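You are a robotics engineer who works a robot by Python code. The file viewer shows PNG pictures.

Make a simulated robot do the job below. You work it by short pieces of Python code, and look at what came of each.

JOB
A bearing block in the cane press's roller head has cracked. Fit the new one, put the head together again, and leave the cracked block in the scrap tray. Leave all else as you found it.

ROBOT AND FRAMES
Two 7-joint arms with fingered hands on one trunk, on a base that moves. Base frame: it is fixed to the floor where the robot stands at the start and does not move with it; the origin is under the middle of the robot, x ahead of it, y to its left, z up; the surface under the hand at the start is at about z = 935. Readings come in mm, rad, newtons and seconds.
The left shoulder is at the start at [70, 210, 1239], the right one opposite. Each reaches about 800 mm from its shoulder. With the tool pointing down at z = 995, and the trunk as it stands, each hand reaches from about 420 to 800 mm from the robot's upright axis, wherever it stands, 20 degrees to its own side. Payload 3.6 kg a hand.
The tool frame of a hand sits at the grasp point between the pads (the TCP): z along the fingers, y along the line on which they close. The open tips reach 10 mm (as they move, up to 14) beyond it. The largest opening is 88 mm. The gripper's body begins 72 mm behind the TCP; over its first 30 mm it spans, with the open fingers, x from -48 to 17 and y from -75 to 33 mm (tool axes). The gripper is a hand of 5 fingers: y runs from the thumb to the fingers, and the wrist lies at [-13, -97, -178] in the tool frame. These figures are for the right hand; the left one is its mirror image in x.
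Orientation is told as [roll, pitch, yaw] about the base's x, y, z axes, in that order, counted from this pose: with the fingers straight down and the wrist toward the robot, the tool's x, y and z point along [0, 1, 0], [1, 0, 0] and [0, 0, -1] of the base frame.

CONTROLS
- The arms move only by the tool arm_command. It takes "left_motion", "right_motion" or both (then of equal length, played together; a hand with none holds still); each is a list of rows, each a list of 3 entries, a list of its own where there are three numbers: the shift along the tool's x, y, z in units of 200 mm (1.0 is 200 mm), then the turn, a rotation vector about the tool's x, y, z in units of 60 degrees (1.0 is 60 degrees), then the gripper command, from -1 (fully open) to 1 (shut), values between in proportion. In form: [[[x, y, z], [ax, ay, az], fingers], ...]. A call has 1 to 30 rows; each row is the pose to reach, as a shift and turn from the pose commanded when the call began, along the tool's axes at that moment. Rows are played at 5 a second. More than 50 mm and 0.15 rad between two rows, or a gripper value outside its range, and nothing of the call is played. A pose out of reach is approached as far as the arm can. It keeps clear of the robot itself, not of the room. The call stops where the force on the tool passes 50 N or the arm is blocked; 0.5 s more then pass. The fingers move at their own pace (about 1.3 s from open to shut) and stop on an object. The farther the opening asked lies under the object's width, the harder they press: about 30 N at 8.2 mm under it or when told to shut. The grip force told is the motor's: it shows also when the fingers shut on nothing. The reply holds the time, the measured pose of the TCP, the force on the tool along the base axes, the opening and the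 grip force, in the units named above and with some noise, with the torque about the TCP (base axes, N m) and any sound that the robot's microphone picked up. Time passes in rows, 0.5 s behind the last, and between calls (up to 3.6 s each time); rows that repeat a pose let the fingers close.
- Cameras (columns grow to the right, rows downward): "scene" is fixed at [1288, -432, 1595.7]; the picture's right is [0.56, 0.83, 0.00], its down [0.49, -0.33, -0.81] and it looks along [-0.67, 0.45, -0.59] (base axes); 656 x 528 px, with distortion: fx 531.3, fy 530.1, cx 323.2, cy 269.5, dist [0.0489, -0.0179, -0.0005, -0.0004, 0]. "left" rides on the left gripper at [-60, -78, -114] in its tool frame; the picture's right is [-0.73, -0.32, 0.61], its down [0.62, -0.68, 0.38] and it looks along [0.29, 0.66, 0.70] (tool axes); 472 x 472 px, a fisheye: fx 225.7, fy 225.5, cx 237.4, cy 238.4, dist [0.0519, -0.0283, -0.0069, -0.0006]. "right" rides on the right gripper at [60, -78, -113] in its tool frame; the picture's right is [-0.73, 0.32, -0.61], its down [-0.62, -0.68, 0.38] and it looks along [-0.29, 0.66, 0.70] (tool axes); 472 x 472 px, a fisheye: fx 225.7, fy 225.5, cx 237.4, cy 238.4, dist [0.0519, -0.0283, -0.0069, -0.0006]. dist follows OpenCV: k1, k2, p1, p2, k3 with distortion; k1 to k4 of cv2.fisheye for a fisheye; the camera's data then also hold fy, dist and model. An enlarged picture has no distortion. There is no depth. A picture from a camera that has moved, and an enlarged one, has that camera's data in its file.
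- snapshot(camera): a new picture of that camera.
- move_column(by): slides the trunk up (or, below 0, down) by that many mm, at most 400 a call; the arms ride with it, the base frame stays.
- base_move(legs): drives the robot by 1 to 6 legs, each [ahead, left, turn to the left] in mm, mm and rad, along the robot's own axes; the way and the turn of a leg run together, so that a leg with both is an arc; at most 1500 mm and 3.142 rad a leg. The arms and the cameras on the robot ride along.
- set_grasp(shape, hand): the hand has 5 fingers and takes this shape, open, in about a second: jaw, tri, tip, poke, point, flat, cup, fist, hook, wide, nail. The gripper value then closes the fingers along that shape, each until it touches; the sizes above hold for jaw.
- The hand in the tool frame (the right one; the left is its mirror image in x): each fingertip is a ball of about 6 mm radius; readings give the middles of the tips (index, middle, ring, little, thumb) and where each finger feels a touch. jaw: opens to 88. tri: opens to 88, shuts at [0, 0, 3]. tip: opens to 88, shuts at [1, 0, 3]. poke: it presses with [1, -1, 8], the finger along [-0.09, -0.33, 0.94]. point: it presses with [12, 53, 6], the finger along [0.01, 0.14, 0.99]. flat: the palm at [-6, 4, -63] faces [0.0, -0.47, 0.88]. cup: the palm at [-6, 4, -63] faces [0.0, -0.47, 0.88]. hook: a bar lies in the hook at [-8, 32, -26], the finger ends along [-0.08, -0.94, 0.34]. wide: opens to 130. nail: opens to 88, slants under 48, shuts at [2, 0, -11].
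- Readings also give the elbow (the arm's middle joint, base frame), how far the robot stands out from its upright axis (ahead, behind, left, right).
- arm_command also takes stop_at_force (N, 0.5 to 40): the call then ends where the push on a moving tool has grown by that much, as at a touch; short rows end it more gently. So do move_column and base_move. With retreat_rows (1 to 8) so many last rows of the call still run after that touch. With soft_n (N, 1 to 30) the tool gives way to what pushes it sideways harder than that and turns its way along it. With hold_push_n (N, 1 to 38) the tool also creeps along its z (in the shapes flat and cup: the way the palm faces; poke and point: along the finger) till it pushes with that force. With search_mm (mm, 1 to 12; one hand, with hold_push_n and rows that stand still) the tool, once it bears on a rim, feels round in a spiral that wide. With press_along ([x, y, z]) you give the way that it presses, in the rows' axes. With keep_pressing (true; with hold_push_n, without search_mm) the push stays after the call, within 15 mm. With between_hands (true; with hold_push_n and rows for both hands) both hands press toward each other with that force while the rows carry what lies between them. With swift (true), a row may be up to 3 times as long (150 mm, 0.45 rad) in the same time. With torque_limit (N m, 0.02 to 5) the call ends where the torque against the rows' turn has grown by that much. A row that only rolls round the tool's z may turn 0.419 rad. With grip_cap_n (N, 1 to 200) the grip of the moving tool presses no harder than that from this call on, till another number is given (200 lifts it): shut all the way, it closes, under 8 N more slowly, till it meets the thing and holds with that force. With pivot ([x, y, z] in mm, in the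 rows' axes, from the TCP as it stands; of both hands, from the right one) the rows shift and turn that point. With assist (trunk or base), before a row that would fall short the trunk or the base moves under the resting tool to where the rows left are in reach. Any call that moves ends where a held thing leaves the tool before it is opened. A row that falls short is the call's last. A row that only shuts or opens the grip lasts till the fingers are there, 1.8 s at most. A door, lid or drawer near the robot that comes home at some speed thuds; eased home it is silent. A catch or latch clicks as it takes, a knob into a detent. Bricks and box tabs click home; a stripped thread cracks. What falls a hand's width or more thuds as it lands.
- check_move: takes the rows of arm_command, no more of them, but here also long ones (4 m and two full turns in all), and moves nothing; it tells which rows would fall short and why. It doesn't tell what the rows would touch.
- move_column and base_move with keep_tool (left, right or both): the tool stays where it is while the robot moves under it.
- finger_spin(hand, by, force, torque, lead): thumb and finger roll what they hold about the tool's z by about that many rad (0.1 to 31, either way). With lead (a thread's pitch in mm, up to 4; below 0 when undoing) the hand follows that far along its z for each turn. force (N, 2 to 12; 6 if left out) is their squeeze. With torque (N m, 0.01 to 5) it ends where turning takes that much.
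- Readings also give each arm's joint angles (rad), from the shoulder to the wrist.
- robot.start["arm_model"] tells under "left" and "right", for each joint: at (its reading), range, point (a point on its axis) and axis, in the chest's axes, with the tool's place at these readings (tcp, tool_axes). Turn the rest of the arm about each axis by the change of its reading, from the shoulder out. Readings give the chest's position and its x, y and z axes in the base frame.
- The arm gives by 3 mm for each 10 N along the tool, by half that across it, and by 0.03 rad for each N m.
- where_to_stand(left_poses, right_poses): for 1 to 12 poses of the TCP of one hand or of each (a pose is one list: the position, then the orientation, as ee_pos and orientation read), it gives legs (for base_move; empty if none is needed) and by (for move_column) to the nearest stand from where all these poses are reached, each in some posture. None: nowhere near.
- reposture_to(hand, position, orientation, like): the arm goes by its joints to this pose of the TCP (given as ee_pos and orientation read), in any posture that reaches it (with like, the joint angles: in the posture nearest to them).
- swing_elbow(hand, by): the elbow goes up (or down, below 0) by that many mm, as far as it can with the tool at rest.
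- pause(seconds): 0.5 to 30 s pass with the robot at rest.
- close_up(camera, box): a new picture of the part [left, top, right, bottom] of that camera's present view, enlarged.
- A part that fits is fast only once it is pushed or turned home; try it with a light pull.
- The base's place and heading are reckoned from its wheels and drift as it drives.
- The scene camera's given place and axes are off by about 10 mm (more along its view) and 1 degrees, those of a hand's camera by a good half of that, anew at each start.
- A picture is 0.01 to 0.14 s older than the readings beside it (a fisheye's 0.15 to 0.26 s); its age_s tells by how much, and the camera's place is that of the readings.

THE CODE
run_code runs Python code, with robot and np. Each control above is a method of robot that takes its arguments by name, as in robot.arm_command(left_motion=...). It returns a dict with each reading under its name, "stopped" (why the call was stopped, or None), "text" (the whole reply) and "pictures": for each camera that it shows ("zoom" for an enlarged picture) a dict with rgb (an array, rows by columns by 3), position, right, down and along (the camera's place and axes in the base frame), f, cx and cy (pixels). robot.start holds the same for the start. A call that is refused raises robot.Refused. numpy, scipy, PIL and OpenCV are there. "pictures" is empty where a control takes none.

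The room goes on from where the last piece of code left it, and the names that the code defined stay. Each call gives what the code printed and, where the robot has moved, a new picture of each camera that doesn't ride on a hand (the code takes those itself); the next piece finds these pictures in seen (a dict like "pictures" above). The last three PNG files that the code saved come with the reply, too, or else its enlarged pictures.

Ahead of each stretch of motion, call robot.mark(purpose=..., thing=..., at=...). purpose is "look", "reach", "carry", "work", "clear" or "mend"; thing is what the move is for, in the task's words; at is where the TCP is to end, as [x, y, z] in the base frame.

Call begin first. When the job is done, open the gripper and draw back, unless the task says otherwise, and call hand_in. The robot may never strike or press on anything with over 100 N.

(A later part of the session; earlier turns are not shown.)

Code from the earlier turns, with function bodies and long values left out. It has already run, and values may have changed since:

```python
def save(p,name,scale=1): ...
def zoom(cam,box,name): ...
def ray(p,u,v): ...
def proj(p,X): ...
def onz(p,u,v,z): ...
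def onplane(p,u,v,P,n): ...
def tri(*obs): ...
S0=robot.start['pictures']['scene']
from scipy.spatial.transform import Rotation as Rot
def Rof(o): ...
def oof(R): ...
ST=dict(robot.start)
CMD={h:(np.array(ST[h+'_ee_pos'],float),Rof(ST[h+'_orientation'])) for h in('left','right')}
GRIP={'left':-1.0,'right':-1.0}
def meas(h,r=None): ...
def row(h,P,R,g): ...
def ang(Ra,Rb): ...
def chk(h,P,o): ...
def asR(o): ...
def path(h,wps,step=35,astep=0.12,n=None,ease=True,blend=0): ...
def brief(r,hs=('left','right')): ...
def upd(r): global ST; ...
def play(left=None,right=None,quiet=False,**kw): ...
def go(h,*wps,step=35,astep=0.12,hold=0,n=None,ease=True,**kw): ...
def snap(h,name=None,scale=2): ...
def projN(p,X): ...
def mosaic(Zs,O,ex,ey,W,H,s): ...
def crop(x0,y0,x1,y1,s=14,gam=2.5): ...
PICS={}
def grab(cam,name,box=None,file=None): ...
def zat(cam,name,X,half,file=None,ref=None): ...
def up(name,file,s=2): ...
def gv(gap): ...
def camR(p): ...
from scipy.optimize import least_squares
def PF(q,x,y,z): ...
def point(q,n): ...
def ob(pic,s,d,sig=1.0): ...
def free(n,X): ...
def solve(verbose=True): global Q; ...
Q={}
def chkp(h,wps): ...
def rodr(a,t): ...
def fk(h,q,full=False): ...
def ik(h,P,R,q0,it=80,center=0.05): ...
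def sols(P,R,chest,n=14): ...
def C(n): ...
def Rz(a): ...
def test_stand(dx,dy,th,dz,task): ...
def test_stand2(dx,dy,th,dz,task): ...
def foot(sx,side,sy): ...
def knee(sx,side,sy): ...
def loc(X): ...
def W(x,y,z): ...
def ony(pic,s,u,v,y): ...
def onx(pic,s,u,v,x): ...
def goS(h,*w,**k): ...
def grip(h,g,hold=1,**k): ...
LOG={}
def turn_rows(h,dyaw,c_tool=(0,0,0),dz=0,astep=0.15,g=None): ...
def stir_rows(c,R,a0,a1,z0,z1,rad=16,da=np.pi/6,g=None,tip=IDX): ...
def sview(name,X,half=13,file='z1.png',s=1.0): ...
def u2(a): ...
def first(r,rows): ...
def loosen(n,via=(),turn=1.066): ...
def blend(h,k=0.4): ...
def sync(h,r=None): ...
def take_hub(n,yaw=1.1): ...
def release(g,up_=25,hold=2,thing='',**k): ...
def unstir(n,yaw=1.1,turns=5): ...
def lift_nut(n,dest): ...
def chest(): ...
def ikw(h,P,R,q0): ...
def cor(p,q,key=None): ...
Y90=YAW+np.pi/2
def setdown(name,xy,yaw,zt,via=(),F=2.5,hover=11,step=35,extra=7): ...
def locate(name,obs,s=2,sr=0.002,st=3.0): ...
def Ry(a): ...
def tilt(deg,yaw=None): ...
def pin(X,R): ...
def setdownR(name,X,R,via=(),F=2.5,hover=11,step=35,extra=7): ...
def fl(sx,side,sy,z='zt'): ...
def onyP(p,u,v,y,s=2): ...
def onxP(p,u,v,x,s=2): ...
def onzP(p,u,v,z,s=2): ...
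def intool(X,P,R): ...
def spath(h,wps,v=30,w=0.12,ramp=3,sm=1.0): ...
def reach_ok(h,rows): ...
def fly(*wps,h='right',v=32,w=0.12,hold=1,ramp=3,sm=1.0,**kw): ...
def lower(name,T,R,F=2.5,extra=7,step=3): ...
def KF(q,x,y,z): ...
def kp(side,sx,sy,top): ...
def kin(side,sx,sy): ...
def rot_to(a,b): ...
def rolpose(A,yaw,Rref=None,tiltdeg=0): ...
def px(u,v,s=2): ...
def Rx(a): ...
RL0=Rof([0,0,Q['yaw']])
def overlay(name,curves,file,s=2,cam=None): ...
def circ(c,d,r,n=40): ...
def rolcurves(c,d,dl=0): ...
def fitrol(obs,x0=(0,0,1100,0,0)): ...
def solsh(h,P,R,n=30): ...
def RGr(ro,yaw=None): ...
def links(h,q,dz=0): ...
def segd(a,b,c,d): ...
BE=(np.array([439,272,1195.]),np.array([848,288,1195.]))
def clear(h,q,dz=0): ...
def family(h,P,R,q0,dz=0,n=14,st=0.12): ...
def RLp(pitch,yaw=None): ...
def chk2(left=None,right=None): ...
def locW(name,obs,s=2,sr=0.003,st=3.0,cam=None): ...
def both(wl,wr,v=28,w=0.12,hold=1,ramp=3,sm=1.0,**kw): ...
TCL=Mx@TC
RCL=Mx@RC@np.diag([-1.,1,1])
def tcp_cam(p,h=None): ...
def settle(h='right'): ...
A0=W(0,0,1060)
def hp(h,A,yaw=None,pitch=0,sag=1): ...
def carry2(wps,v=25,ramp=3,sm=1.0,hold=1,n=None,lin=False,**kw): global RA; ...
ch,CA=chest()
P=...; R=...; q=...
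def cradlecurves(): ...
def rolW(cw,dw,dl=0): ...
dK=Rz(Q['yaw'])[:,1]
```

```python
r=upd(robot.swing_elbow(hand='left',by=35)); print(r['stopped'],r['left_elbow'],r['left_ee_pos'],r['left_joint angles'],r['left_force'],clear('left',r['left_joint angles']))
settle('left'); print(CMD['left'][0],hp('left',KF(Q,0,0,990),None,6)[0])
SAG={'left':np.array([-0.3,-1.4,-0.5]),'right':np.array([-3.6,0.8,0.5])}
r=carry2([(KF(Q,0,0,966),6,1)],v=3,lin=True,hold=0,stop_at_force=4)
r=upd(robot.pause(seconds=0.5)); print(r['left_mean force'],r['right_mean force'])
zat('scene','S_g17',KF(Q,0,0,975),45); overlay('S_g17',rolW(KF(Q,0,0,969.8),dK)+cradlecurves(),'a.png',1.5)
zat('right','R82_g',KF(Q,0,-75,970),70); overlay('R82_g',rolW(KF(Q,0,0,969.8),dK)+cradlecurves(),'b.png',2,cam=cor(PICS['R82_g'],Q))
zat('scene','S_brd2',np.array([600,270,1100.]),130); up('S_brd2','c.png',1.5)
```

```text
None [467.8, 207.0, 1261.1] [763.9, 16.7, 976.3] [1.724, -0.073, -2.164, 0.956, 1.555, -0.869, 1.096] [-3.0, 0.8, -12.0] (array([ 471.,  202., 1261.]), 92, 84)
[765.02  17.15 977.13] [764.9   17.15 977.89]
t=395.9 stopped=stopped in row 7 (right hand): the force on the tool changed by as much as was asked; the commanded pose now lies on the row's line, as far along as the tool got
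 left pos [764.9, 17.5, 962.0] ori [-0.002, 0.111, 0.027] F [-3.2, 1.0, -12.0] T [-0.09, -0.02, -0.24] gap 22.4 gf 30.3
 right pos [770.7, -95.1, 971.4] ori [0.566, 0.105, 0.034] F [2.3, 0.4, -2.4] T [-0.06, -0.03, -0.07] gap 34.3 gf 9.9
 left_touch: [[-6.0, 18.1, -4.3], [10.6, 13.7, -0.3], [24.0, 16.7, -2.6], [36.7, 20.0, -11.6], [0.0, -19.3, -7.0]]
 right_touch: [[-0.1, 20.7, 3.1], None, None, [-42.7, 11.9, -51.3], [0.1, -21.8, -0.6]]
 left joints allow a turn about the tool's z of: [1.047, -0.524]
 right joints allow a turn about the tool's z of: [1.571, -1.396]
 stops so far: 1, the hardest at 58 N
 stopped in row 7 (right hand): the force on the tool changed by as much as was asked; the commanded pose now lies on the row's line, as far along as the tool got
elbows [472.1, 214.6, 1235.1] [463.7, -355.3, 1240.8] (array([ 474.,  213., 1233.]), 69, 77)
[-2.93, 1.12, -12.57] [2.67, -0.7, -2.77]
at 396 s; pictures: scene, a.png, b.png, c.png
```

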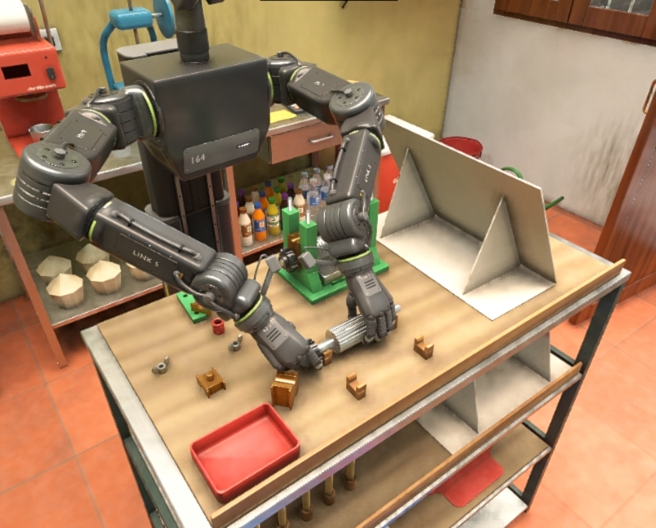

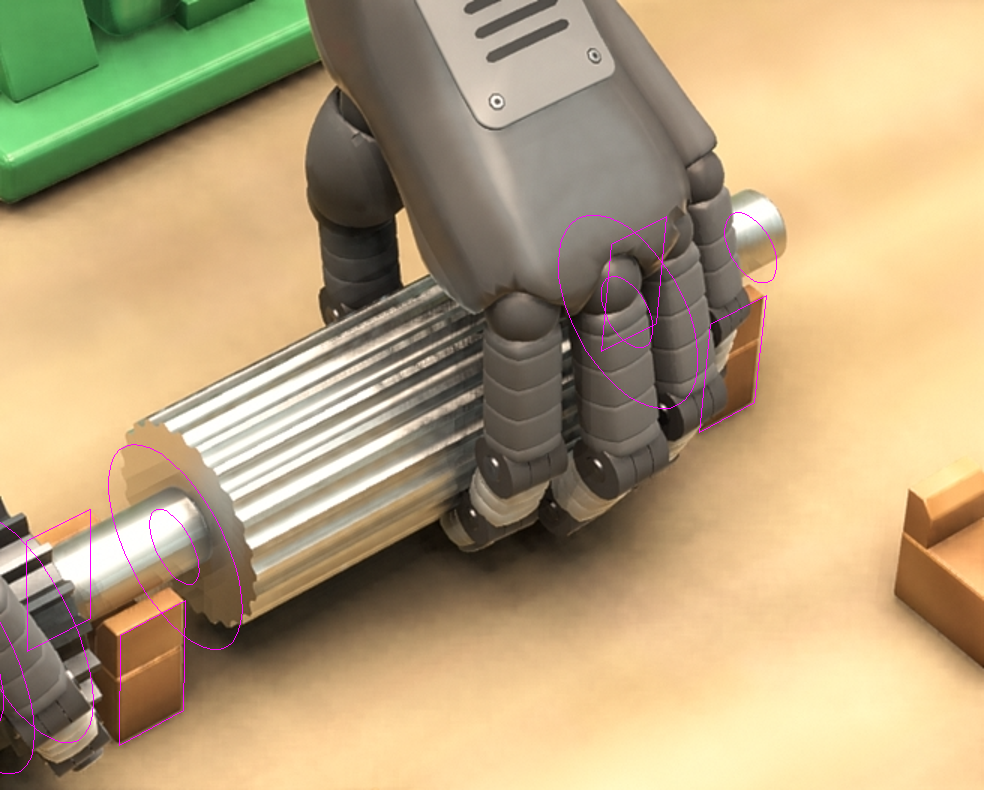

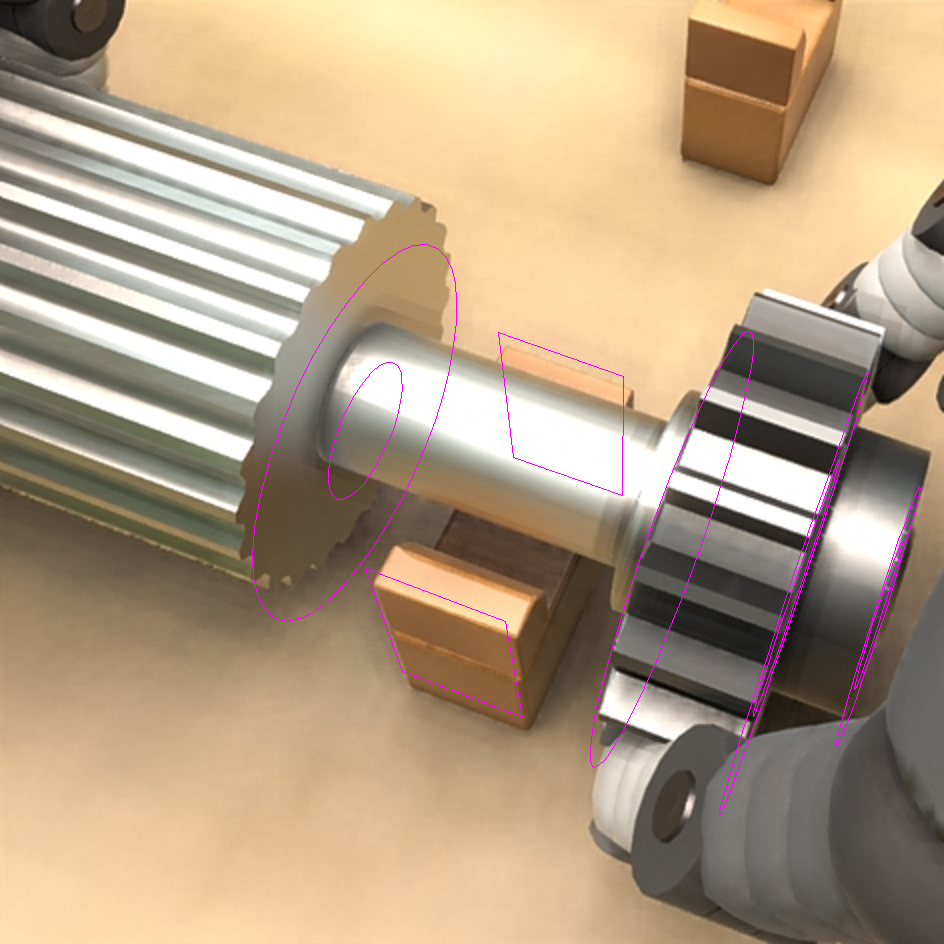

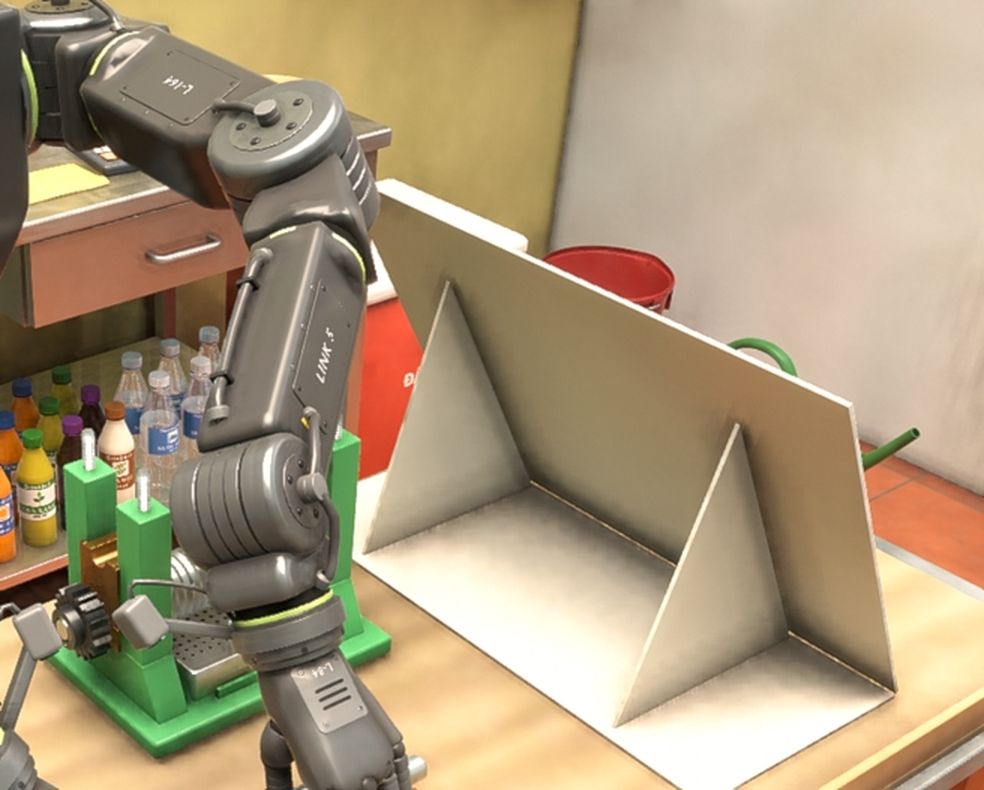

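```python
print(ST['chest position'],CMD['left'][0],CMD['right'][0])
PL,RLm=meas('left'); PR,RRm=meas('right')
CMD['left']=(PL+[0.6,0,1.5],hp('left',A0,None,6)[1]); CMD['right']=(PR+[-0.3,0,0.6],hp('right',A0,None,6)[1])
ctip=np.array([0,0,2.0]); PRc,RRc=CMD['right']; cw=PRc+RRc@ctip; xax=Rz(Q['yaw'])@Ry(np.radians(6))@[1,0,0]
def rrow(dro,dz,dx=0):
    R=Rot.from_rotvec(xax*np.radians(dro)).as_matrix()@RRc; return (cw+[dx,0,dz]-R@ctip,R,1)
rowsR=[rrow(-3,0,-0.5),rrow(-6,-1,-1.2),rrow(-9,-2.5,-1.5),rrow(-10,-4,-1.5),rrow(-10,-5.5,-1.5),rrow(-10,-7,-1.5),rrow(-10,-8,-1.5)]
rowsL=[(CMD['left'][0]+[-0.5,0,dz],CMD['left'][1],1) for dz in(0,-1.5,-3,-5,-6.5,-8,-10)]
print(chk2(rowsL,rowsR))
r=play(left=rowsL,right=rowsR,stop_at_force=7)
r=upd(robot.pause(seconds=0.5)); print(r['left_mean force'],r['right_mean force'],r['left_elbow'],r['right_fingertips'])
zat('scene','S_g18',KF(Q,0,-40,975),55); overlay('S_g18',rolW(KF(Q,0,0,969.8),dK)+cradlecurves(),'a.png',1.5)
zat('right','R83_g',KF(Q,0,-75,970),70); overlay('R83_g',rolW(KF(Q,0,0,969.8),dK)+cradlecurves(),'b.png',2,cam=cor(PICS['R83_g'],Q))
```

```text
[119.3, 5.6, 1220.8] [765.58  17.36 965.63] [770.39 -95.32 972.01]
every row is in reach
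t=398.7 stopped=stopped in row 7 (left hand): the force on the tool changed by as much as was asked; the commanded pose now lies on the row's line, as far along as the tool got
 left pos [764.9, 19.7, 955.1] ori [-0.003, 0.1, 0.027] F [-4.9, 1.5, -12.2] T [-0.03, 0.04, -0.27] gap 21.7 gf 29.9
 right pos [767.2, -93.8, 963.7] ori [0.393, 0.105, 0.031] F [2.8, -1.8, -3.2] T [0.04, -0.01, -0.05] gap 34.0 gf 10.1
 left_touch: [[-6.0, 17.7, -3.8], [9.8, 13.6, -0.2], [23.3, 16.0, -1.8], [36.6, 20.2, -11.5], [0.5, -21.4, -6.4]]
 right_touch: [[0.2, 21.3, 0.7], None, None, None, [-0.8, -20.8, -0.8]]
 left joints allow a turn about the tool's z of: [1.047, -0.524]
 right joints allow a turn about the tool's z of: [1.571, -1.396]
 stops so far: 1, the hardest at 58 N
 stopped in row 7 (left hand): the force on the tool changed by as much as was asked; the commanded pose now lies on the row's line, as far along as the tool got
[-4.27, 1.66, -11.92] [3.41, -1.6, -3.77] [467.4, 217.5, 1222.1] [[0.2, 24.1, 3.4], [-7.3, -1.5, -49.5], [-21.4, -4.0, -55.1], [-30.7, -5.2, -59.7], [-1.0, -24.1, 2.5]]
at 399 s; pictures: scene, a.png, b.png
```

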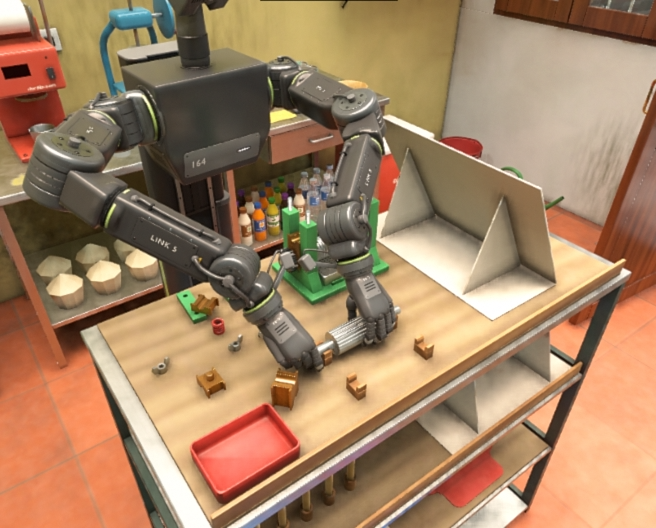

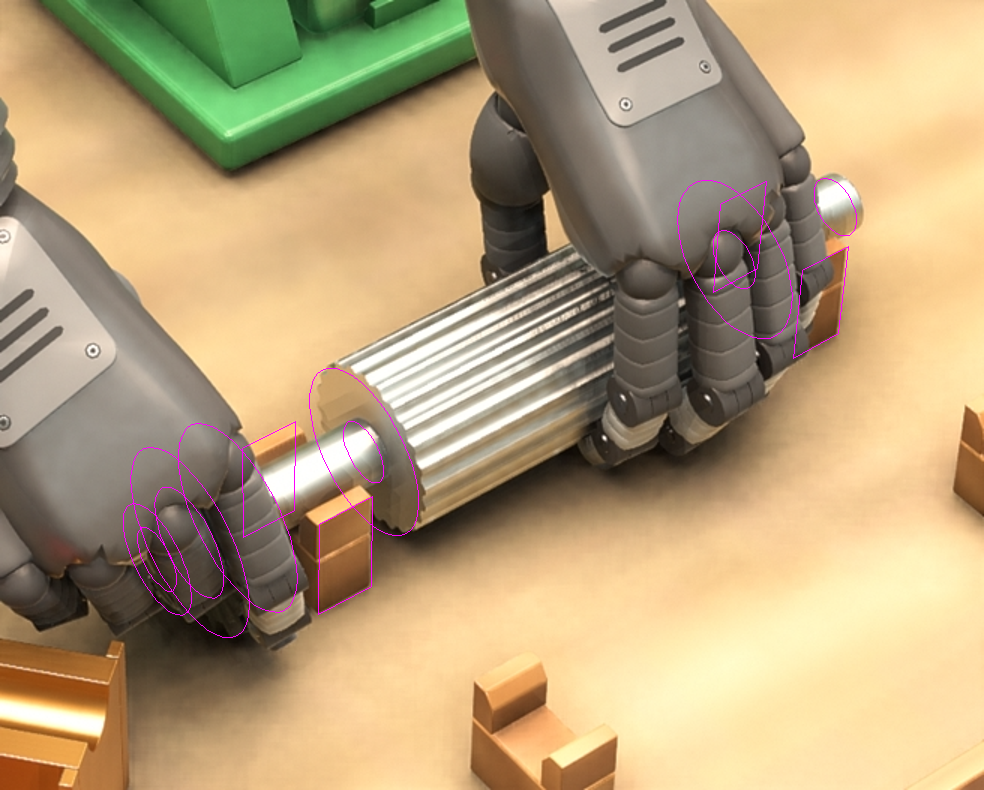

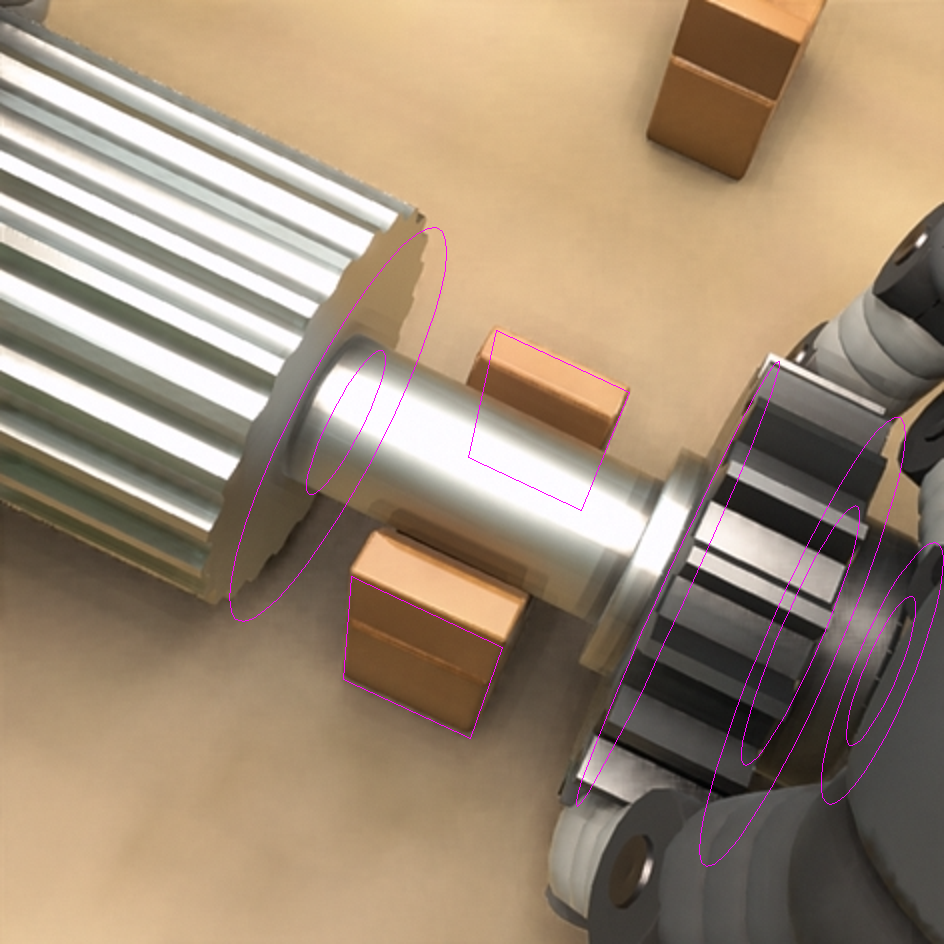

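```python
LOG['K1']={h:meas(h) for h in CMD}; LOG['K1cam']={h:tcp_cam(robot.snapshot(camera=h)['pictures'][h],h) for h in CMD}; print(LOG['K1cam']['left'][0],LOG['K1cam']['right'][0])
PL,RLm=meas('left'); PR,RRm=meas('right')
CMD['left']=(PL+[0.6,-0.2,0.8],RLm); CMD['right']=(PR+[-0.4,0.2,0.4],RRm)
PL=CMD['left'][0]; PR=CMD['right'][0]
robot.mark(purpose='clear',thing='upper roller',at=(PL+[0,0,70]).tolist())
r=play(left=[(PL+[0,0,z],RLm,gv(60)) for z in(0,0,1,3,6)],right=[(PR+[0,0,z],RRm,gv(56)) for z in(0,0,1,3,6)],quiet=True); assert not r['stopped']
print(r['left_finger_gap'],r['right_finger_gap'])
r=both([(PL+[0,0,50],RLm),(PL+[-8,5,110],RLm)],[(PR+[0,-2,45],RRm),(PR+[-10,-15,100],RRm)],v=25,hold=0)
print(r['left_elbow'],r['chest position'])
zat('scene','S_g19',KF(Q,0,-40,975),55); overlay('S_g19',rolW(KF(Q,0,2.5,969.8),dK)+cradlecurves(),'a.png',1.5)
zat('scene','S_new1',np.array([800,-165,966.]),20); up('S_new1','c.png',1.5)
grab('right','R84_f'); up('R84_f','b.png',2)
```

```text
[765.4   17.69 955.4 ] [768.74 -91.54 964.04]
62.1 59.7
t=405.6 stopped=None
 left pos [756.4, 24.3, 1063.8] ori [0.001, 0.103, 0.038] F [-0.4, -0.4, -0.5] T [-0.01, -0.01, 0.0] gap 62.1 gf 0.1
 right pos [754.7, -107.8, 1063.0] ori [0.393, 0.103, 0.032] F [-0.2, 0.0, 0.0] T [0.0, 0.0, -0.03] gap 59.7 gf 0.0
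 left joints allow a turn about the tool's z of: [1.222, -0.698]
 right joints allow a turn about the tool's z of: [1.396, -1.396]
 stops so far: 1, the hardest at 58 N
[464.2, 238.6, 1272.4] [116.4, 6.3, 1210.4]
at 406 s; pictures: scene, a.png, c.png, b.png
```

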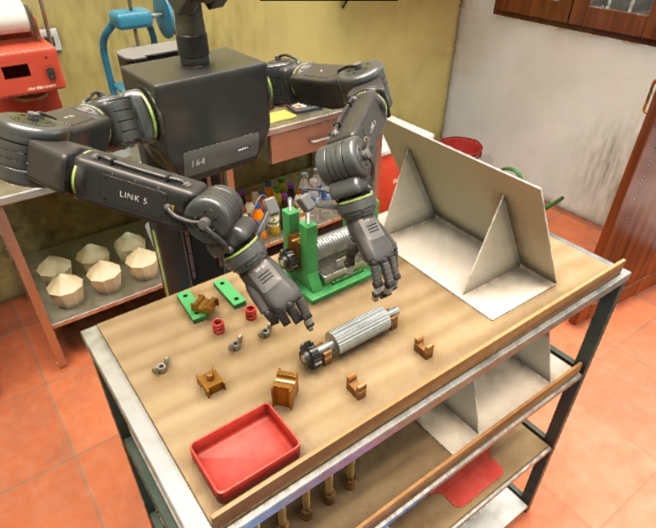

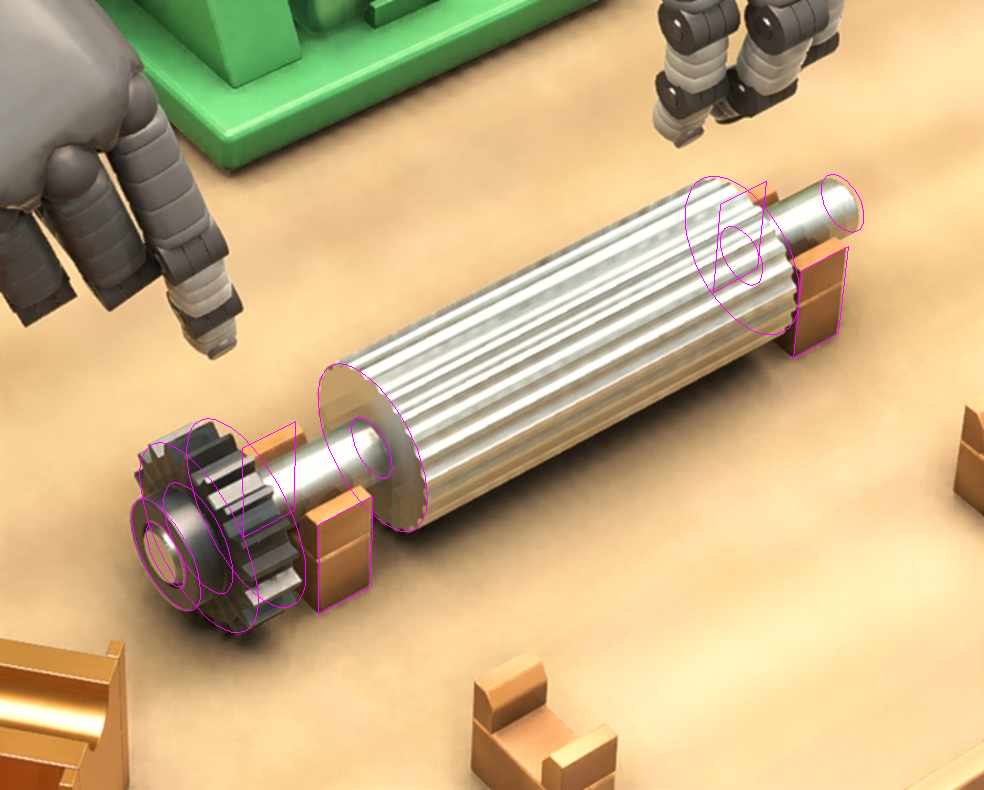

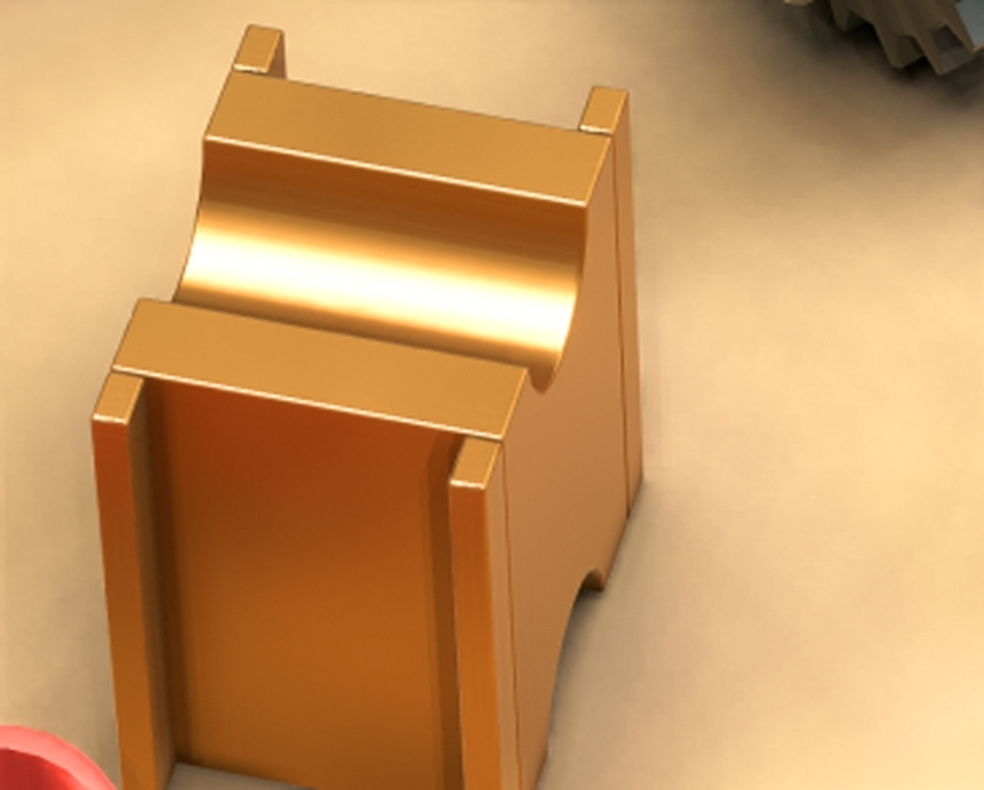

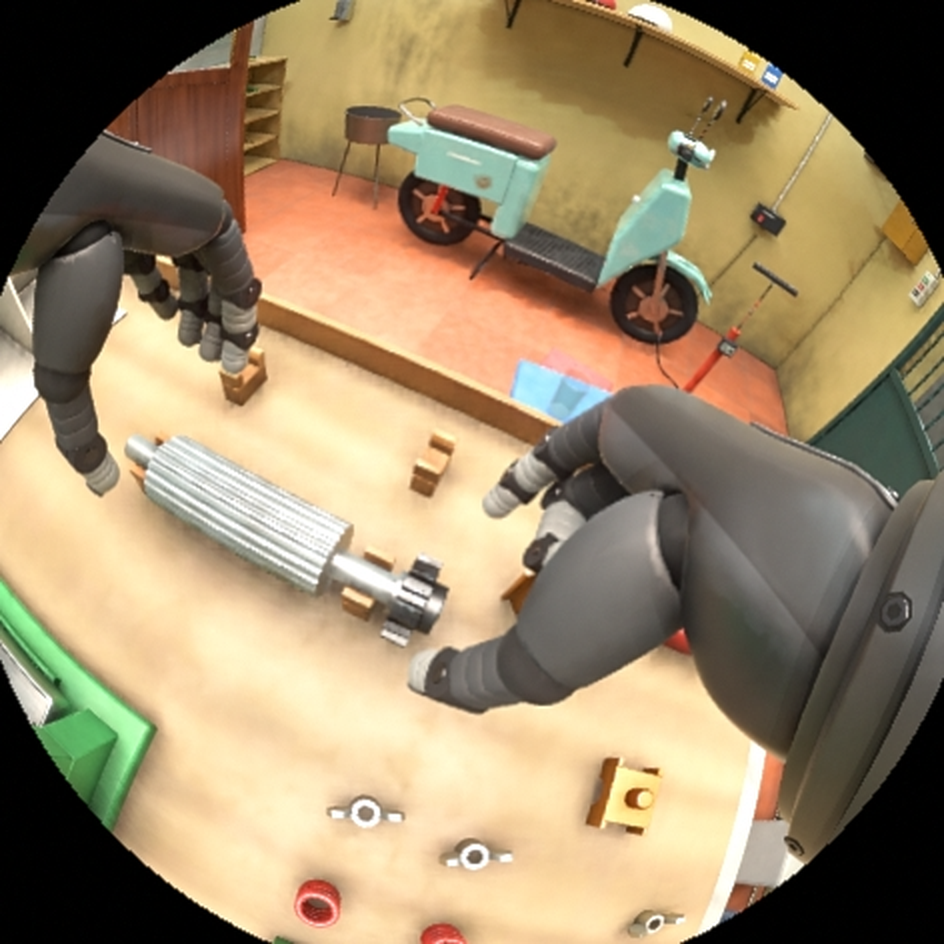

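```python
pS=C('S_new1')
def fitblock(obs,x0):
    """obs: (cam,(a,b,top),u,v,s): a along the flanges, b along the groove; x: cx,cy,yaw of groove axis,ztop,h"""
    def P(x,a,b,t): return np.array([x[0],x[1],x[3]-(0 if t else x[4])])+Rz(x[2])@[b,-a,0]
    def f(x): return np.r_[np.concatenate([proj(p,P(x,*k))-px(u,v,s) for p,k,u,v,s in obs]),(x[3]-x[4]-943.0)*3]
    so=least_squares(f,x0); print(so.x.round(2),so.fun.round(1)); return so.x
NB=fitblock([(pS,(-20.8,-15.8,1),249,26,1.5),(pS,(-20.8,15.8,1),629,90,1.5),(pS,(20.8,-15.8,1),92,415,1.5),(pS,(20.8,15.8,1),485,489,1.5),(pS,(-20.8,15.8,0),643,478,1.5),(pS,(15.85,15.8,1),502,439,1.5),(pS,(15.85,-15.8,1),112,368,1.5),(pS,(-15.85,-15.8,1),235,69,1.5),(pS,(-15.85,15.8,1),612,134,1.5)],[800,-165,0.75,989,46])
print(Y90,Q['yaw']+np.pi/2,ST['right_joint angles'])
for th in (70,80):
    for z in (1046,1145):
        print(th,z)
        for q,mg,el in solsh('right',W(-2,75.1,z),tilt(th)): print('  ',q.round(2),round(mg,2),el.round(),links('right',q)[5].round())
```

```text
[ 806.06 -164.08    0.75  988.42   45.68] [-0.4 -1.5  1.   0.9 -1.2  0.1  1.2 -0.5  1.2 -0.5  1.6  0.2 -1.5 -0.7 -3.2 -0.2  1.3  1.9 -0.8]
1.6050634611184909 1.6063542952810035 [1.953, 0.761, -2.073, 1.529, 1.674, -0.726, 0.979]
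70 1046
   [ 0.45  0.01 -0.99  2.14 -0.2  -1.21 -0.82] 0.21 [ 348. -162.  940.] [ 399.   64. 1119.]
   [ 0.95  0.22 -1.38  2.14 -0.1  -1.29 -0.24] 0.12 [ 457. -211. 1036.] [ 399.   64. 1119.]
   [ 1.49  0.2  -1.83  2.14  0.02 -1.32  0.34] 0.1 [ 510. -201. 1177.] [ 399.   64. 1119.]
70 1145
   [ 1.94  0.18 -1.83  2.19  0.38 -1.24  0.51] 0.18 [ 493. -196. 1315.] [ 399.   64. 1218.]
   [ 2.26  0.05 -2.06  2.19 -2.73  1.1  -2.28] 0.13 [ 448. -164. 1394.] [ 399.   64. 1218.]
   [ 1.41  0.21 -1.42  2.19  0.26 -1.41 -0.02] 0.0 [ 508. -203. 1166.] [ 399.   64. 1218.]
80 1046
   [ 0.53  0.13 -1.15  2.12 -0.38 -1.1  -0.65] 0.32 [ 370. -193.  951.] [ 389.   64. 1089.]
80 1145
   [ 0.58 -0.1  -0.95  2.21 -0.22 -1.33 -0.96] 0.09 [ 377. -126.  966.] [ 389.   64. 1188.]
   [ 1.82  0.16 -1.84  2.21  0.16 -1.38  0.41] 0.04 [ 504. -190. 1279.] [ 389.   64. 1188.]
   [ 1.    0.13 -1.23  2.21 -0.09 -1.41 -0.45] 0.01 [ 468. -183. 1053.] [ 389.   64. 1188.]
at 406 s; pictures: none, as the robot has not moved
```

```python
for dz in (0,28,110):
    for z in (1045,1100,1165):
        fam=family('right',W(-4,75.1,z),tilt(70),[1.49,0.2,-1.83,2.14,0.02,-1.32,0.34],dz,n=8)
        print(dz,z,[(int(links('right',q,dz)[3][2]),round(float(q[5]),2)) for q in fam[::2]])
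PLp=np.array([470,370,1300.]); RLpark=Rof([0,0,-0.3])
ll=spath('left',[(np.array([720,50,1200.]),RLp(3)),(np.array([610,170,1285.]),RL0),(PLp,RLpark)],v=36)
R70=tilt(70)
rr=spath('right',[(np.array([715,-105,1150.]),Rof([0.2,0,0.35])),(np.array([630,0,1215.]),tilt(25,1.0)),(np.array([565,130,1215.]),tilt(55,1.45)),(W(-4,75.1,1165),R70)],v=36,w=0.13)
rr=[(CMD['right'][0],CMD['right'][1],GRIP['right'])]*2+rr
print(len(ll),len(rr),chk2(ll,rr))
n=len(rr); ext=[(W(-4,75.1,z),R70,0) for z in(1130,1090,1045,1100,1165)]
print(chk2((ll+ll[-1:]*40)[:n:2]+ll[-1:]*5,rr[::2]+ext))
q=np.array(ST['left_joint angles']); ch,CA=chest()
for P,R,g in ll[::2]+ll[-1:]:
    q,e,mg,_=ik('left',CA.T@(P-ch),CA.T@R,q,center=0); print(P.round(),q.round(2),round(e,1),clear('left',q))
q=np.array(ST['right_joint angles'])
for P,R,g in rr[::2]+ext:
    q,e,mg,_=ik('right',CA.T@(P-ch),CA.T@R,q,center=0.02); print(P.round(),q.round(2),round(e,1),clear('right',q),(P+R@[63.5,-86,-121]).round())
```

```text
0 1045 [(1352, -1.24), (1291, -1.29), (1217, -1.32), (1140, -1.32), (1065, -1.31), (1000, -1.28), (950, -1.23), (924, -1.16), (926, -1.09)]
0 1100 [(1433, -1.04), (1400, -1.13), (1343, -1.22), (1269, -1.29), (1189, -1.35), (1109, -1.39)]
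0 1165 [(1476, -0.79), (1464, -0.89), (1428, -1.01), (1369, -1.15), (1295, -1.28), (1215, -1.39)]
28 1045 [(1325, -1.3), (1258, -1.32), (1183, -1.31), (1109, -1.28), (1042, -1.24), (988, -1.17), (953, -1.1), (943, -1.03)]
28 1100 [(1434, -1.13), (1392, -1.21), (1328, -1.27), (1252, -1.32), (1172, -1.35), (1096, -1.35), (1030, -1.34), (981, -1.3), (958, -1.24)]
28 1165 [(1490, -0.89), (1474, -0.98), (1431, -1.09), (1368, -1.21), (1291, -1.31)]
110 1045 [(1315, -1.34), (1251, -1.29), (1186, -1.21), (1125, -1.12), (1074, -1.01), (1037, -0.91), (1018, -0.81), (1018, -0.73), (1034, -0.68)]
110 1100 [(1369, -1.33), (1300, -1.31), (1227, -1.28), (1158, -1.23), (1098, -1.16), (1052, -1.08), (1025, -0.99), (1022, -0.92)]
110 1165 [(1483, -1.2), (1428, -1.27), (1357, -1.31), (1278, -1.33), (1201, -1.33), (1132, -1.31), (1076, -1.27), (1042, -1.21), (1035, -1.14)]
19 23 left hand would fall short: row 17, 18, 19, 20, 21, 22, 23 (row 17: joint 1, 6 at its end (1 is at the shoulder); short by 21.0 mm and 0.035 rad; another posture of the arm reaches the last pose; with assist the robot looks for a place from which the rows are in reach)
left hand would fall short: row 9, 10, 11, 12, 13, 14, 15, 16, 17 (row 9: joint 1, 6 at its end (1 is at the shoulder); short by 21.0 mm and 0.035 rad; another posture of the arm reaches the last pose; with assist the robot looks for a place from which the rows are in reach)
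[ 757.   25. 1069.] [ 1.79  0.04 -1.82  1.03  1.44 -1.15  0.99] 0.0 (array([ 465.,  236., 1272.]), 80, 138)
[ 743.   34. 1117.] [ 1.89  0.11 -1.79  1.13  1.46 -1.22  1.01] 0.0 (array([ 456.,  254., 1300.]), 98, 173)
[ 723.   48. 1183.] [ 2.    0.17 -1.74  1.21  1.51 -1.3   1.01] 0.0 (array([ 440.,  273., 1335.]), 128, 221)
[ 687.   86. 1226.] [ 2.1   0.34 -1.71  1.42  1.54 -1.37  1.04] 0.0 (array([ 414.,  320., 1359.]), 156, 260)
[ 644.  133. 1258.] [ 2.21  0.52 -1.7   1.61  1.59 -1.41  1.04] 0.0 (array([ 378.,  370., 1374.]), 189, 296)
[ 602.  182. 1284.] [ 2.35  0.7  -1.75  1.76  1.68 -1.41  0.98] 0.0 (array([ 329.,  414., 1385.]), 223, 332)
[ 561.  240. 1290.] [ 2.44  0.92 -1.79  1.88  1.76 -1.41  0.79] 0.0 (array([ 279.,  461., 1366.]), 246, 359)
[ 520.  298. 1295.] [ 2.64  1.12 -1.94  1.94  1.87 -1.41  0.54] 0.1 (array([ 222.,  493., 1344.]), 266, 381)
[ 482.  353. 1299.] [ 2.97  1.26 -2.26  1.92  1.99 -1.41  0.28] 15.7 (array([ 174.,  509., 1322.]), 277, 381)
[ 470.  370. 1300.] [ 2.97  1.32 -2.24  1.91  1.99 -1.41  0.21] 41.9 (array([ 170.,  514., 1306.]), 277, 381)
[ 470.  370. 1300.] [ 2.97  1.32 -2.24  1.91  1.99 -1.41  0.21] 41.9 (array([ 170.,  514., 1306.]), 277, 381)
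[ 757. -109. 1064.] [ 1.7   0.81 -1.69  1.5   1.49 -0.92  0.96] 0.0 (array([ 453., -376., 1236.]), 473, 248) [ 685.  -99. 1209.]
[ 755. -108. 1067.] [ 1.63  0.81 -1.58  1.51  1.44 -0.98  0.95] 0.0 (array([ 453., -377., 1223.]), 473, 248) [ 683.  -98. 1211.]
[ 736. -107. 1106.] [ 1.71  0.84 -1.56  1.58  1.48 -1.05  0.81] 0.0 (array([ 447., -384., 1241.]), 475, 261) [ 653.  -97. 1245.]
[ 710.  -98. 1152.] [ 1.85  0.84 -1.6   1.66  1.54 -1.1   0.64] 0.0 (array([ 440., -385., 1271.]), 470, 276) [ 613.  -90. 1281.]
[ 686.  -69. 1172.] [ 1.96  0.79 -1.66  1.76  1.51 -1.11  0.56] 0.0 (array([ 441., -373., 1297.]), 439, 265) [ 574.  -64. 1288.]
[ 662.  -40. 1191.] [ 2.06  0.72 -1.7   1.84  1.49 -1.12  0.48] 0.0 (array([ 442., -356., 1323.]), 408, 261) [ 537.  -40. 1292.]
[ 638.  -10. 1208.] [ 2.15  0.64 -1.73  1.9   1.47 -1.13  0.39] 0.0 (array([ 441., -335., 1350.]), 380, 259) [ 503.  -19. 1296.]
[ 614.   32. 1215.] [ 2.19  0.54 -1.73  1.99  1.35 -1.11  0.39] 0.0 (array([ 444., -309., 1367.]), 342, 248) [ 469.    6. 1281.]
[ 590.   80. 1215.] [ 2.21  0.43 -1.73  2.07  1.16 -1.09  0.44] 0.0 (array([ 449., -275., 1379.]), 299, 237) [ 441.   34. 1257.]
[ 568.  126. 1211.] [ 2.2   0.3  -1.74  2.12  0.95 -1.1   0.48] 0.0 (array([ 455., -237., 1384.]), 259, 230) [ 422.   58. 1228.]
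[ 559.  158. 1177.] [ 2.1   0.2  -1.82  2.18  0.58 -1.16  0.55] 0.0 (array([ 473., -204., 1359.]), 224, 192) [ 422.   72. 1167.]
[ 557.  166. 1165.] [ 2.04  0.17 -1.84  2.19  0.46 -1.2   0.54] 0.0 (array([ 481., -196., 1343.]), 217, 178) [ 424.   76. 1147.]
[ 557.  166. 1130.] [ 1.93  0.16 -1.87  2.19  0.34 -1.25  0.55] 0.0 (array([ 495., -190., 1310.]), 212, 153) [ 424.   76. 1112.]
[ 557.  166. 1090.] [ 1.75  0.16 -1.88  2.18  0.2  -1.3   0.49] 0.0 (array([ 508., -190., 1256.]), 215, 126) [ 424.   76. 1072.]
[ 557.  166. 1045.] [ 1.44  0.21 -1.79  2.14  0.01 -1.32  0.29] 0.0 (array([ 508., -203., 1165.]), 226, 110) [ 424.   76. 1027.]
[ 557.  166. 1100.] [ 1.59  0.21 -1.72  2.18  0.19 -1.34  0.28] 0.0 (array([ 511., -203., 1211.]), 213, 123) [ 424.   76. 1082.]
[ 557.  166. 1165.] [ 1.92  0.2  -1.74  2.19  0.44 -1.26  0.42] 0.0 (array([ 495., -202., 1310.]), 217, 172) [ 424.   76. 1147.]
at 406 s; pictures: scene
```

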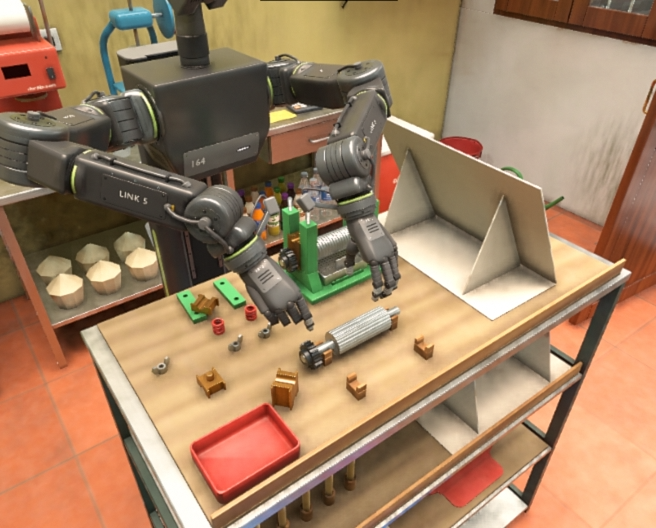

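```python
best=[]
for pos in ([520,360,1270],[560,370,1260],[480,380,1250],[600,380,1250]):
  for o in ([-0.35,0,-0.3],[-0.5,0,-0.3],[-0.3,0,-0.7],[-0.5,-0.15,-0.1],[0,0,-0.7],[-0.3,-0.2,-0.6]):
    P=np.array(pos,float); R=Rof(o); q,e,mg,_=ikw('left',P,R,[2.35,0.7,-1.75,1.76,1.68,-1.3,0.98])
    cam=P+R@TCL; al=R@RCL[:,2]; v=W(0,85,1070)-cam; a=np.degrees(np.arccos(v@al/np.linalg.norm(v)))
    print(pos,o,q.round(2),round(e,1),round(mg,2),'view',round(a),cam.round(),clear('left',q)[:2])
```

```text
[520, 360, 1270] [-0.35, 0, -0.3] [ 2.26  1.34 -1.65  1.73  2.09 -1.41  0.24] 13.6 0.0 view 27 [ 441.  367. 1396.] (array([ 212.,  519., 1272.]), 267)
[520, 360, 1270] [-0.5, 0, -0.3] [ 2.14  1.36 -1.56  1.67  2.18 -1.41  0.24] 9.3 0.0 view 24 [ 447.  385. 1397.] (array([ 213.,  521., 1262.]), 266)
[520, 360, 1270] [-0.3, 0, -0.7] [ 2.45  1.22 -1.97  1.55  2.36 -1.41 -0.26] 43.9 0.0 view 18 [ 446.  392. 1395.] (array([ 228.,  507., 1305.]), 263)
[520, 360, 1270] [-0.5, -0.15, -0.1] [ 1.91  1.49 -1.28  1.88  2.01 -1.25  0.44] 0.0 0.16 view 32 [ 425.  372. 1384.] (array([ 180.,  528., 1237.]), 274)
[520, 360, 1270] [0, 0, -0.7] [ 2.43  1.27 -1.83  1.74  2.1  -1.41 -0.23] 21.6 0.0 view 26 [ 423.  365. 1383.] (array([ 217.,  513., 1296.]), 266)
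[520, 360, 1270] [-0.3, -0.2, -0.6] [ 2.    1.38 -1.4   1.69  2.23 -1.38 -0.15] 0.0 0.03 view 24 [ 424.  398. 1377.] (array([ 210.,  523., 1251.]), 266)
[560, 370, 1260] [-0.35, 0, -0.3] [ 2.16  1.25 -1.62  1.59  2.07 -1.4   0.16] 0.0 0.01 view 33 [ 481.  377. 1386.] (array([ 238.,  512., 1278.]), 258)
[560, 370, 1260] [-0.5, 0, -0.3] [ 2.07  1.26 -1.56  1.53  2.18 -1.4   0.15] 0.0 0.01 view 30 [ 487.  395. 1387.] (array([ 240.,  514., 1269.]), 257)
[560, 370, 1260] [-0.3, 0, -0.7] [ 2.36  1.12 -1.97  1.39  2.38 -1.41 -0.37] 32.3 0.0 view 24 [ 486.  402. 1385.] (array([ 257.,  496., 1315.]), 252)
[560, 370, 1260] [-0.5, -0.15, -0.1] [ 1.9   1.41 -1.34  1.75  1.99 -1.21  0.36] 0.0 0.21 view 38 [ 465.  382. 1374.] (array([ 206.,  525., 1243.]), 268)
[560, 370, 1260] [0, 0, -0.7] [ 2.29  1.19 -1.76  1.6   2.07 -1.41 -0.31] 5.2 0.0 view 32 [ 463.  375. 1373.] (array([ 244.,  505., 1299.]), 257)
[560, 370, 1260] [-0.3, -0.2, -0.6] [ 1.97  1.29 -1.44  1.55  2.23 -1.36 -0.24] 0.0 0.05 view 30 [ 464.  408. 1367.] (array([ 238.,  517., 1258.]), 258)
[480, 380, 1250] [-0.35, 0, -0.3] [ 2.12  1.49 -1.47  1.84  2.08 -1.41  0.22] 42.4 0.0 view 25 [ 401.  387. 1376.] (array([ 177.,  528., 1241.]), 274)
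[480, 380, 1250] [-0.5, 0, -0.3] [ 2.    1.51 -1.39  1.78  2.18 -1.41  0.22] 31.2 0.0 view 21 [ 407.  405. 1377.] (array([ 175.,  528., 1236.]), 275)
[480, 380, 1250] [-0.3, 0, -0.7] [ 2.42  1.38 -1.87  1.67  2.3  -1.41 -0.24] 80.0 0.0 view 15 [ 406.  412. 1375.] (array([ 196.,  522., 1269.]), 271)
[480, 380, 1250] [-0.5, -0.15, -0.1] [ 1.75  1.66 -1.14  1.97  2.09 -1.24  0.35] 0.0 0.17 view 29 [ 385.  392. 1364.] (array([ 131.,  528., 1223.]), 280)
[480, 380, 1250] [0, 0, -0.7] [ 2.37  1.43 -1.7   1.86  2.07 -1.41 -0.23] 60.1 0.0 view 23 [ 383.  385. 1363.] (array([ 186.,  525., 1259.]), 273)
[480, 380, 1250] [-0.3, -0.2, -0.6] [ 1.87  1.53 -1.27  1.79  2.26 -1.41 -0.19] 0.0 0.0 view 20 [ 384.  418. 1357.] (array([ 169.,  529., 1231.]), 276)
[600, 380, 1250] [-0.35, 0, -0.3] [ 2.1   1.16 -1.64  1.43  2.08 -1.37  0.06] 0.0 0.04 view 39 [ 521.  387. 1376.] (array([ 267.,  502., 1285.]), 247)
[600, 380, 1250] [-0.5, 0, -0.3] [ 2.02  1.16 -1.58  1.35  2.18 -1.39  0.06] 0.0 0.03 view 36 [ 527.  405. 1377.] (array([ 271.,  503., 1276.]), 244)
[600, 380, 1250] [-0.3, 0, -0.7] [ 2.26  1.   -1.98  1.19  2.42 -1.41 -0.48] 31.6 0.0 view 30 [ 526.  412. 1375.] (array([ 291.,  479., 1322.]), 237)
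[600, 380, 1250] [-0.5, -0.15, -0.1] [ 1.86  1.31 -1.37  1.61  1.99 -1.18  0.28] 0.0 0.24 view 44 [ 505.  392. 1364.] (array([ 235.,  519., 1247.]), 258)
[600, 380, 1250] [0, 0, -0.7] [ 2.19  1.1  -1.73  1.44  2.06 -1.4  -0.4 ] 0.0 0.01 view 38 [ 503.  385. 1363.] (array([ 273.,  494., 1302.]), 244)
[600, 380, 1250] [-0.3, -0.2, -0.6] [ 1.93  1.18 -1.46  1.37  2.23 -1.36 -0.33] 0.0 0.06 view 36 [ 504.  418. 1357.] (array([ 268.,  506., 1264.]), 245)
at 406 s; pictures: none, as the robot has not moved
```

```python
PLp=np.array([545,345,1280.]); RLpark=Rof([-0.4,-0.25,-0.1])
robot.mark(purpose='reach',thing='cracked block',at=W(-4,75.1,1150).tolist())
r=upd(robot.set_grasp(shape='jaw',hand='right')); GRIP['right']=-1
ll=spath('left',[(np.array([725,45,1190.]),RLp(0)),(np.array([630,170,1280.]),Rof([-0.15,-0.15,0])),(PLp,RLpark)],v=36)
rr=spath('right',[(np.array([715,-105,1150.]),Rof([0.2,0,0.35]),-1),(np.array([630,0,1215.]),tilt(25,1.0),gv(70)),(np.array([565,135,1212.]),tilt(57,1.48),gv(58)),(W(-4,75.1,1155),R70,gv(54))],v=36,w=0.13)
rr=[(CMD['right'][0],CMD['right'][1],GRIP['right'])]*1+rr
t=chk2(ll,rr); print(t); assert 'every row' in t
r=play(left=ll,right=rr+rr[-1:]); print(r['right_elbow'],r['left_elbow'],r['right_joint angles'],r['chest position'],r['right_fingertips'])
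grab('right','R85_f'); up('R85_f','b.png',2)
zat('scene','S_c1',W(-20,75,1110),45); up('S_c1','c.png',1.5)
grab('left','L11_f'); zat('left','L11_j',W(-10,80,1110),50); up('L11_j','a.png',2)
```

```text
every row is in reach
t=412.7 stopped=None
 left pos [536.9, 338.0, 1280.9] ori [-0.393, -0.249, -0.092] F [0.4, -0.2, -0.3] T [-0.03, -0.02, -0.01] gap 62.1 gf 0.2
 right pos [552.6, 167.5, 1155.1] ori [-1.223, -0.001, 1.609] F [-0.2, -0.1, 0.0] T [0.02, 0.01, -0.01] gap 56.4 gf 0.0
 left joints allow a turn about the tool's z of: [1.222, -1.047]
 right joints allow a turn about the tool's z of: [0.349, -1.571]
 stops so far: 1, the hardest at 58 N
[454.1, -174.6, 1386.1] [184.7, 524.9, 1252.9] [2.22, 0.094, -1.995, 2.206, 0.436, -1.131, 0.777] [114.6, 7.2, 1211.4] [[4.9, 32.3, 3.4], [-8.5, 33.1, 2.7], [-22.8, 33.1, -0.2], [-35.1, 35.0, -10.3], [0.7, -34.4, 3.1]]
at 413 s; pictures: scene, b.png, c.png, a.png
```

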